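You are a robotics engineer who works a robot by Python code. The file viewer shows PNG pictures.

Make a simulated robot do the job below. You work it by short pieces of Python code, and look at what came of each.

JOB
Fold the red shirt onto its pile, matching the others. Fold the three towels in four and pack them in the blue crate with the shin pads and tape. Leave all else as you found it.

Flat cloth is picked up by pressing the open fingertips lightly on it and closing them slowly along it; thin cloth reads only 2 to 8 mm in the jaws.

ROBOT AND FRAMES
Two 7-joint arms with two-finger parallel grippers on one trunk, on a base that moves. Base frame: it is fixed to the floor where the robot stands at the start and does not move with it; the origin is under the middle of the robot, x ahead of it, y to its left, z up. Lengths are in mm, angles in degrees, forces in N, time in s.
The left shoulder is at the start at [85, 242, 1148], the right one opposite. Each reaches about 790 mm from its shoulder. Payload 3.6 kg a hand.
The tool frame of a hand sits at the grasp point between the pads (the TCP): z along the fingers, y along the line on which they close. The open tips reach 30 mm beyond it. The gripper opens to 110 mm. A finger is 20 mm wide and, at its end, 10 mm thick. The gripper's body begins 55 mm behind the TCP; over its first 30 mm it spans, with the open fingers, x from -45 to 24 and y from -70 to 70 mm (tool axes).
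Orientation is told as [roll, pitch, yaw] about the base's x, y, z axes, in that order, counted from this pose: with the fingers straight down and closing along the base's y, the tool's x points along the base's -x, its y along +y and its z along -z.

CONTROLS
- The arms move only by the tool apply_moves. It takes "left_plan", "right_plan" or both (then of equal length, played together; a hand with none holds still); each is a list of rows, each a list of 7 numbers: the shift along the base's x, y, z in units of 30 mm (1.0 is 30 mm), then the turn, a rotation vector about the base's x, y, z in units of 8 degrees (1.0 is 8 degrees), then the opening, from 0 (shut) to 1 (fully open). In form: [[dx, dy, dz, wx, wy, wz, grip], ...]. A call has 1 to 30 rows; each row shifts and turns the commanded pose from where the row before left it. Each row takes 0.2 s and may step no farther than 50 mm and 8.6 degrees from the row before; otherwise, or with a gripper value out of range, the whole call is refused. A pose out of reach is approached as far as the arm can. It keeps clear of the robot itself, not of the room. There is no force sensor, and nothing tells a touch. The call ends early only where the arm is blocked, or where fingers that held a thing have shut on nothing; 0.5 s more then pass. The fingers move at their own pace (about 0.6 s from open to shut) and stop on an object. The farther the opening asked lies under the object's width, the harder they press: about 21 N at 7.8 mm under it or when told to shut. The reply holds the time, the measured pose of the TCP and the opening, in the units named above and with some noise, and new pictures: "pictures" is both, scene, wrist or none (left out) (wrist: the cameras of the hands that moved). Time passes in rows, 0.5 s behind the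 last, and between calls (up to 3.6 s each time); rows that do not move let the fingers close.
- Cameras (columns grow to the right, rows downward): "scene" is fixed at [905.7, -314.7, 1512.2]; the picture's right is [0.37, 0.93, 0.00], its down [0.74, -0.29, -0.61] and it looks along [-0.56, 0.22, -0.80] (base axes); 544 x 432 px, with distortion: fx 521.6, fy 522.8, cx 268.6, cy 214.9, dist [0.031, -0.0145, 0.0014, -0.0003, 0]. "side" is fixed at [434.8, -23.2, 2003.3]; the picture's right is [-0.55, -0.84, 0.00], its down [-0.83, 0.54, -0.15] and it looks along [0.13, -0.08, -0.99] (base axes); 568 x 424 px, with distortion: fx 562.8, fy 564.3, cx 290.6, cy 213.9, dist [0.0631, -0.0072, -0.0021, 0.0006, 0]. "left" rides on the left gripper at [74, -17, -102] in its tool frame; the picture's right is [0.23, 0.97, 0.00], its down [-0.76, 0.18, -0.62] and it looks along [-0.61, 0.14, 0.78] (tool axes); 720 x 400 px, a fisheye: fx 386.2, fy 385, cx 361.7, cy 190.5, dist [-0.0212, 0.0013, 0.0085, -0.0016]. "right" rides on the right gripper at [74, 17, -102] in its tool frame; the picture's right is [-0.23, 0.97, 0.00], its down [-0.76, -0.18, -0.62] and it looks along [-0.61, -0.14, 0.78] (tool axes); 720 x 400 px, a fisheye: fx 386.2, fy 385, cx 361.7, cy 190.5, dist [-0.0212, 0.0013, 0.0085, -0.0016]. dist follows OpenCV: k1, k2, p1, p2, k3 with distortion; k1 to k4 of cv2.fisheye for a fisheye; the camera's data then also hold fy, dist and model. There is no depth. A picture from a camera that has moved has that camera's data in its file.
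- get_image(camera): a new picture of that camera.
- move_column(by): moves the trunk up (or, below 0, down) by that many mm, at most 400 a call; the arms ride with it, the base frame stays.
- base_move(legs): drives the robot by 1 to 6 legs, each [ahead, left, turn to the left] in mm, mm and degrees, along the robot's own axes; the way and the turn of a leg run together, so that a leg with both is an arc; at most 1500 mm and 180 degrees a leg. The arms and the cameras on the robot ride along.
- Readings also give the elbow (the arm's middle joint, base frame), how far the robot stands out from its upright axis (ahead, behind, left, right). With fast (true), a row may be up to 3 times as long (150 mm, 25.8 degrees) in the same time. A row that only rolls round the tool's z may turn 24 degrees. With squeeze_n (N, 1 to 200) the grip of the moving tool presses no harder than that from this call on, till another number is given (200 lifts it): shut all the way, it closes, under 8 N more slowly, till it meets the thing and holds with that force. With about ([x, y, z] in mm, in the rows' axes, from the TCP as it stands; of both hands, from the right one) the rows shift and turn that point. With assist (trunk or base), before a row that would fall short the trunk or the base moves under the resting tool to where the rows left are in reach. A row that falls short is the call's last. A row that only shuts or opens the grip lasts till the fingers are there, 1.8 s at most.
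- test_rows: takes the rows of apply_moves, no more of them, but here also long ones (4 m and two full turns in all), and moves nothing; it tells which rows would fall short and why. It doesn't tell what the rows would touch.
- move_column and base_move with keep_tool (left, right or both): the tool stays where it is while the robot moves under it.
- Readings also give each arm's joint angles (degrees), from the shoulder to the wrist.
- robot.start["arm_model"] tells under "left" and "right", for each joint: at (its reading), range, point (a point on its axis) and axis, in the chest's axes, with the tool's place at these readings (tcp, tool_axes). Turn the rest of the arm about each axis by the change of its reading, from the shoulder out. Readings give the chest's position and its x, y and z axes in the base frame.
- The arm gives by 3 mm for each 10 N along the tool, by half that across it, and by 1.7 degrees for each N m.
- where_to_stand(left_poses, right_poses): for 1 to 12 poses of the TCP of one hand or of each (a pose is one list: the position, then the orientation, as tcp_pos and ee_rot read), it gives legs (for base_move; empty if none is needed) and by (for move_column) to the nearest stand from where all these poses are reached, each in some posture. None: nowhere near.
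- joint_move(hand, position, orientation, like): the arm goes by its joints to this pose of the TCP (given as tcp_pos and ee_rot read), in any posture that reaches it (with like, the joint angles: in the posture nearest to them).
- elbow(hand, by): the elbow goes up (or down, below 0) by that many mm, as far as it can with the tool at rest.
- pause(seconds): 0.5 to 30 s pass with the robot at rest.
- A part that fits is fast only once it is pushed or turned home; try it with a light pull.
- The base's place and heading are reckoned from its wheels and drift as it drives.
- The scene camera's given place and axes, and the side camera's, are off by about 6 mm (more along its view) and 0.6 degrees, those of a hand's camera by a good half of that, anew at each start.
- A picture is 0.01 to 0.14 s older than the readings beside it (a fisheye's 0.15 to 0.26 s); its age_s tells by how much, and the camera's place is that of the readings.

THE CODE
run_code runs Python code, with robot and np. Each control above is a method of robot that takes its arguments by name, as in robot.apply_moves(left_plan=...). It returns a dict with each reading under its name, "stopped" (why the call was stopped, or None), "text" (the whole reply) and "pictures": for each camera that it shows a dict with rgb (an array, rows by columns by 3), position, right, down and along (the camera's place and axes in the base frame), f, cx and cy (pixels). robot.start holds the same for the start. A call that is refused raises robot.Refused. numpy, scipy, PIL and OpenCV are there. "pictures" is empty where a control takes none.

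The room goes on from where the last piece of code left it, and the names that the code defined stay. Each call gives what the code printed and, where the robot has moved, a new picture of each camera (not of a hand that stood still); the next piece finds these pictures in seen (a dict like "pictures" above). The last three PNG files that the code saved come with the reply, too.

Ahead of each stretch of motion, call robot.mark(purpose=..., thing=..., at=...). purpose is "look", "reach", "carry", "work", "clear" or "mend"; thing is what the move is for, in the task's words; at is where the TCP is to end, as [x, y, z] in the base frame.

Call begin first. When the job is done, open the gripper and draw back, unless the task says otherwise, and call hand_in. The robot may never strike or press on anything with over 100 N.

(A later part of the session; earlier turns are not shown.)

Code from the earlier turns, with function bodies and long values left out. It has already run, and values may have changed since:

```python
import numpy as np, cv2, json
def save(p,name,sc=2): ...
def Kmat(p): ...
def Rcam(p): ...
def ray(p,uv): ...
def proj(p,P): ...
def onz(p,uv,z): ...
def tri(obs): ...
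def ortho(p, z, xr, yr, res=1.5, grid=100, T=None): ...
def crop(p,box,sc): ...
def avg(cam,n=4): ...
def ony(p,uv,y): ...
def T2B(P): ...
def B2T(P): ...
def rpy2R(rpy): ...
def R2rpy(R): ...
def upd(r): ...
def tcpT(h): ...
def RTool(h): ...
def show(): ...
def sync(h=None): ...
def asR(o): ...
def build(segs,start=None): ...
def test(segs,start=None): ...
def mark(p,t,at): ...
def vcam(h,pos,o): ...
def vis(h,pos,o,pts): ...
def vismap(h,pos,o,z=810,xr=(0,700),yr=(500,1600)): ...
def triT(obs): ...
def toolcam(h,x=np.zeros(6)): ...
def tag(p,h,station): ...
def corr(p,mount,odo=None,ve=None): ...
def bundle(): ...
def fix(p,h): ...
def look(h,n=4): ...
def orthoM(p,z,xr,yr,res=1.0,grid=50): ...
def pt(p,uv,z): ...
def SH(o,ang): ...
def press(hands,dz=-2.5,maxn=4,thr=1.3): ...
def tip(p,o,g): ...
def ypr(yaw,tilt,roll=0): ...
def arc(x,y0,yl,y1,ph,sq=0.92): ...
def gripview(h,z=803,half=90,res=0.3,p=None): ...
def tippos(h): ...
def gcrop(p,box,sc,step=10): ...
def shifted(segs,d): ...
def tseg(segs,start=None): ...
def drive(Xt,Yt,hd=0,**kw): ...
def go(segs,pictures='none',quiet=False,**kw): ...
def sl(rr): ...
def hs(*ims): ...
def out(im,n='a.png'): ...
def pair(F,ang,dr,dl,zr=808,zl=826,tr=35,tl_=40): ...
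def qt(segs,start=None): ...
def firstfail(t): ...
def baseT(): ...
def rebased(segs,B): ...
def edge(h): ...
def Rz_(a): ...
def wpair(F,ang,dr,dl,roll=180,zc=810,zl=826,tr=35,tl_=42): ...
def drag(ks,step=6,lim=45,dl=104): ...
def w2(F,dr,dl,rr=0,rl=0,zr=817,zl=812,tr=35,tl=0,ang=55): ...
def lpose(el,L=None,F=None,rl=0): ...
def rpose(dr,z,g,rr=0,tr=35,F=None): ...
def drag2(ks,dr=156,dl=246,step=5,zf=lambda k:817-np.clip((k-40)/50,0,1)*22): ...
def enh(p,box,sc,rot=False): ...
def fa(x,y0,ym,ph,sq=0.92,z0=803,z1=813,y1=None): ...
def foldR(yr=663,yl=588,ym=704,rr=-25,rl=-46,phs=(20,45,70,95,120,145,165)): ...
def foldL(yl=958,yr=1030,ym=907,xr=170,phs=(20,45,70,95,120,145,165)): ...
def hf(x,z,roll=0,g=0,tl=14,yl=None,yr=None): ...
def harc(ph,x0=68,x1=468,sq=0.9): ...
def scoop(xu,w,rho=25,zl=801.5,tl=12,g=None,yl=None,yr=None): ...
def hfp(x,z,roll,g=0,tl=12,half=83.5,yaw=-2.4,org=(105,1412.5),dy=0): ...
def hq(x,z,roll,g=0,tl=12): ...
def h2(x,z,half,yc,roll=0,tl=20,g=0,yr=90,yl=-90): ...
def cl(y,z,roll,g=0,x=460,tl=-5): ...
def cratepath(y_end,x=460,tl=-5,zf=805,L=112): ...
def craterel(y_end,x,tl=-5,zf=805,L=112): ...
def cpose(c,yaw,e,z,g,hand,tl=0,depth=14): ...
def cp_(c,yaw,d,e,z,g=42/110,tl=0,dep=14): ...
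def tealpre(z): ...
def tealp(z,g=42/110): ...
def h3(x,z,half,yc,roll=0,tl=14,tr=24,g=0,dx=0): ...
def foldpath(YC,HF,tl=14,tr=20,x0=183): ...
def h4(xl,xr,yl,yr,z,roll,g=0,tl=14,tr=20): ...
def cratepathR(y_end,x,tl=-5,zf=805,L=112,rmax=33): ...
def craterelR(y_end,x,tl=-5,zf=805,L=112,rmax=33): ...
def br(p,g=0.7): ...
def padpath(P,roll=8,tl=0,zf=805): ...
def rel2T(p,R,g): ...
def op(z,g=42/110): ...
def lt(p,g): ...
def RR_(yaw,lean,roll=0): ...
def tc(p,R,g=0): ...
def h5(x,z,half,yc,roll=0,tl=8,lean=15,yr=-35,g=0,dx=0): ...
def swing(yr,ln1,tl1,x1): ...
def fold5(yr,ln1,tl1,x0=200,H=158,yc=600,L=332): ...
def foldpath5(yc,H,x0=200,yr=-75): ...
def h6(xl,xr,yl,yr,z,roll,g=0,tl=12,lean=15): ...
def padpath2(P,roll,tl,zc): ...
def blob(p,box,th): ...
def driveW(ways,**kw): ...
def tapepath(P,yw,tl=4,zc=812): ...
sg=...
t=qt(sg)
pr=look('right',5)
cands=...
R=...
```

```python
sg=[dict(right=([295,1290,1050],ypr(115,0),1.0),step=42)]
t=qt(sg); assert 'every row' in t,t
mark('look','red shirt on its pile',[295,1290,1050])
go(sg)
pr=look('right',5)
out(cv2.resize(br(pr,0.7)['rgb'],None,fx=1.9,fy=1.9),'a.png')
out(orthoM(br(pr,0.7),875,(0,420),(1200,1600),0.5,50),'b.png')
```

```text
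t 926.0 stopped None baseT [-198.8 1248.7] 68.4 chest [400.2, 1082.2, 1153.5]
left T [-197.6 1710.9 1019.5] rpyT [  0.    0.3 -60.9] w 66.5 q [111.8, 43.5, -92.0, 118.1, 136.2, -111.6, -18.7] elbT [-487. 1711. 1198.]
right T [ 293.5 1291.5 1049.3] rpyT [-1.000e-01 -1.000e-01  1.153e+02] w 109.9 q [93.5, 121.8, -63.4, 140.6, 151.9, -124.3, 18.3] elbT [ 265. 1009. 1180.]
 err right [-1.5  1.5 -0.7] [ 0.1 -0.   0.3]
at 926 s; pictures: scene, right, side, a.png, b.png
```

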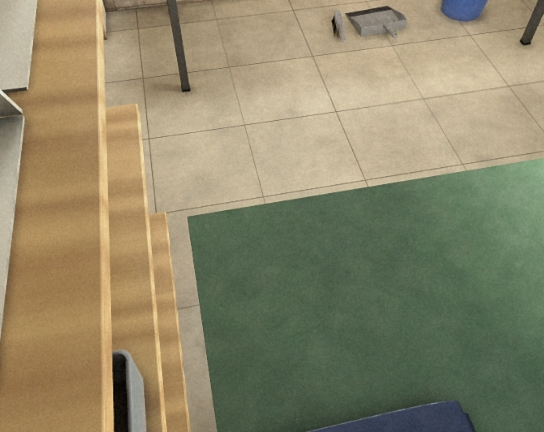

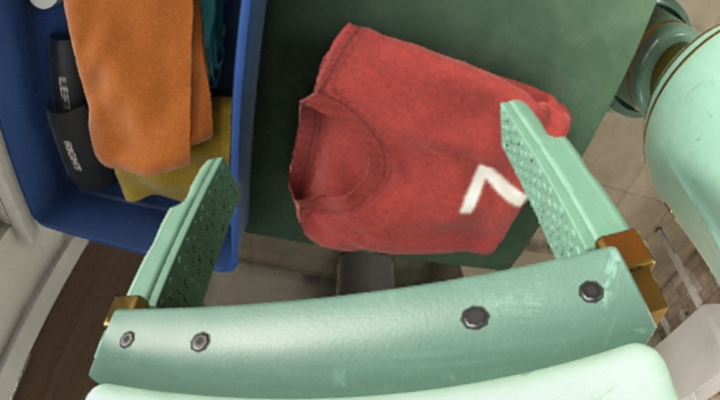

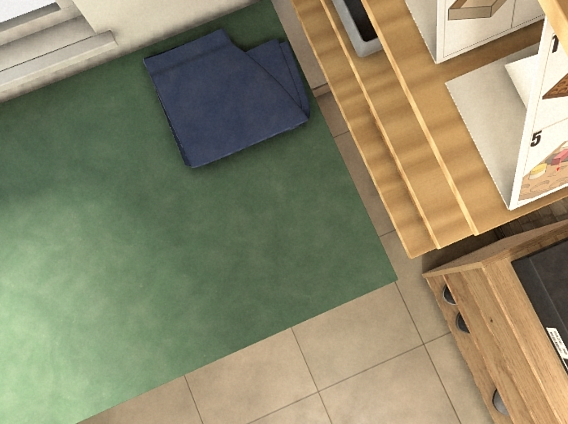

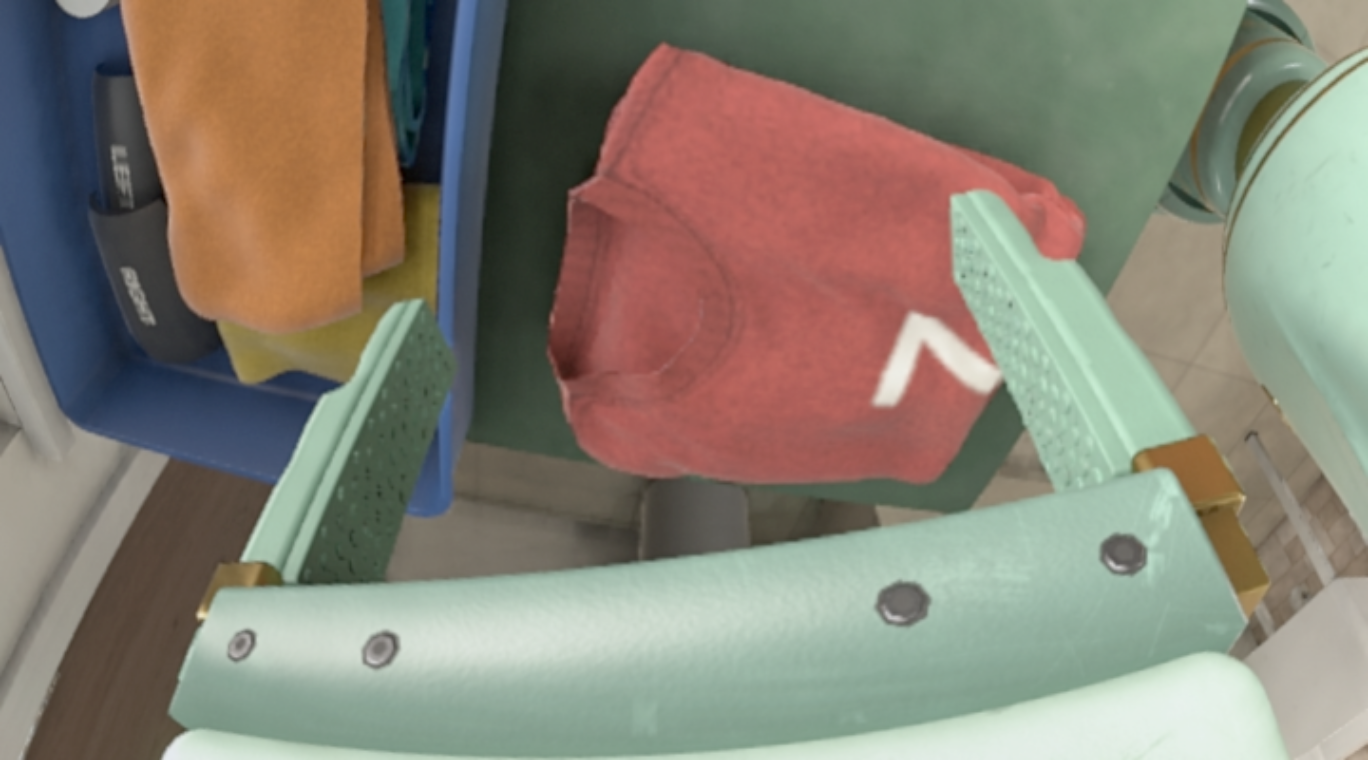

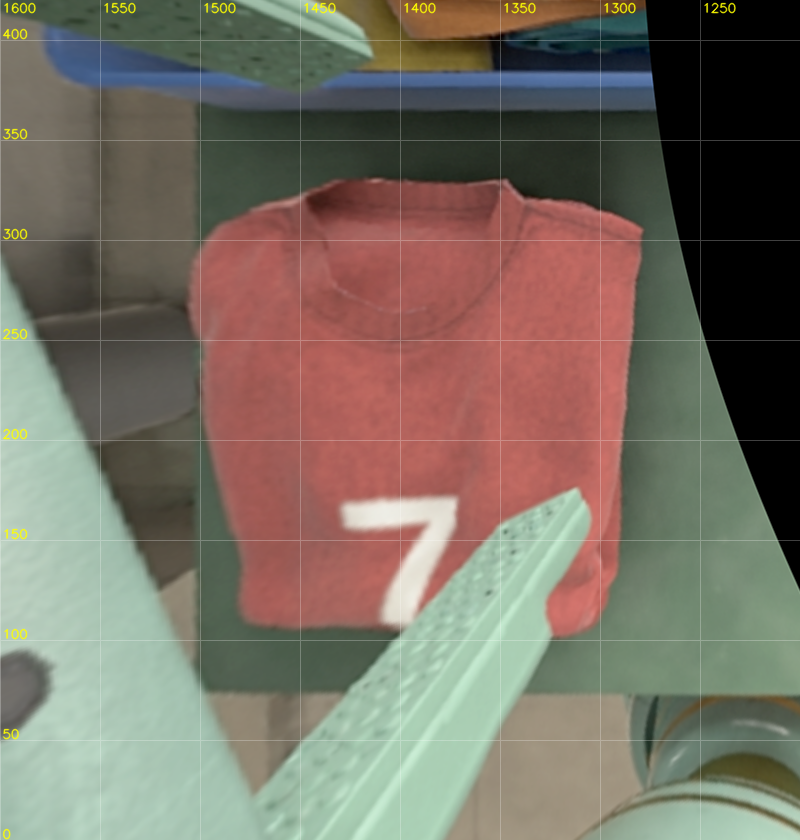

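Request:
hand_in()

```text
Handed in.
```

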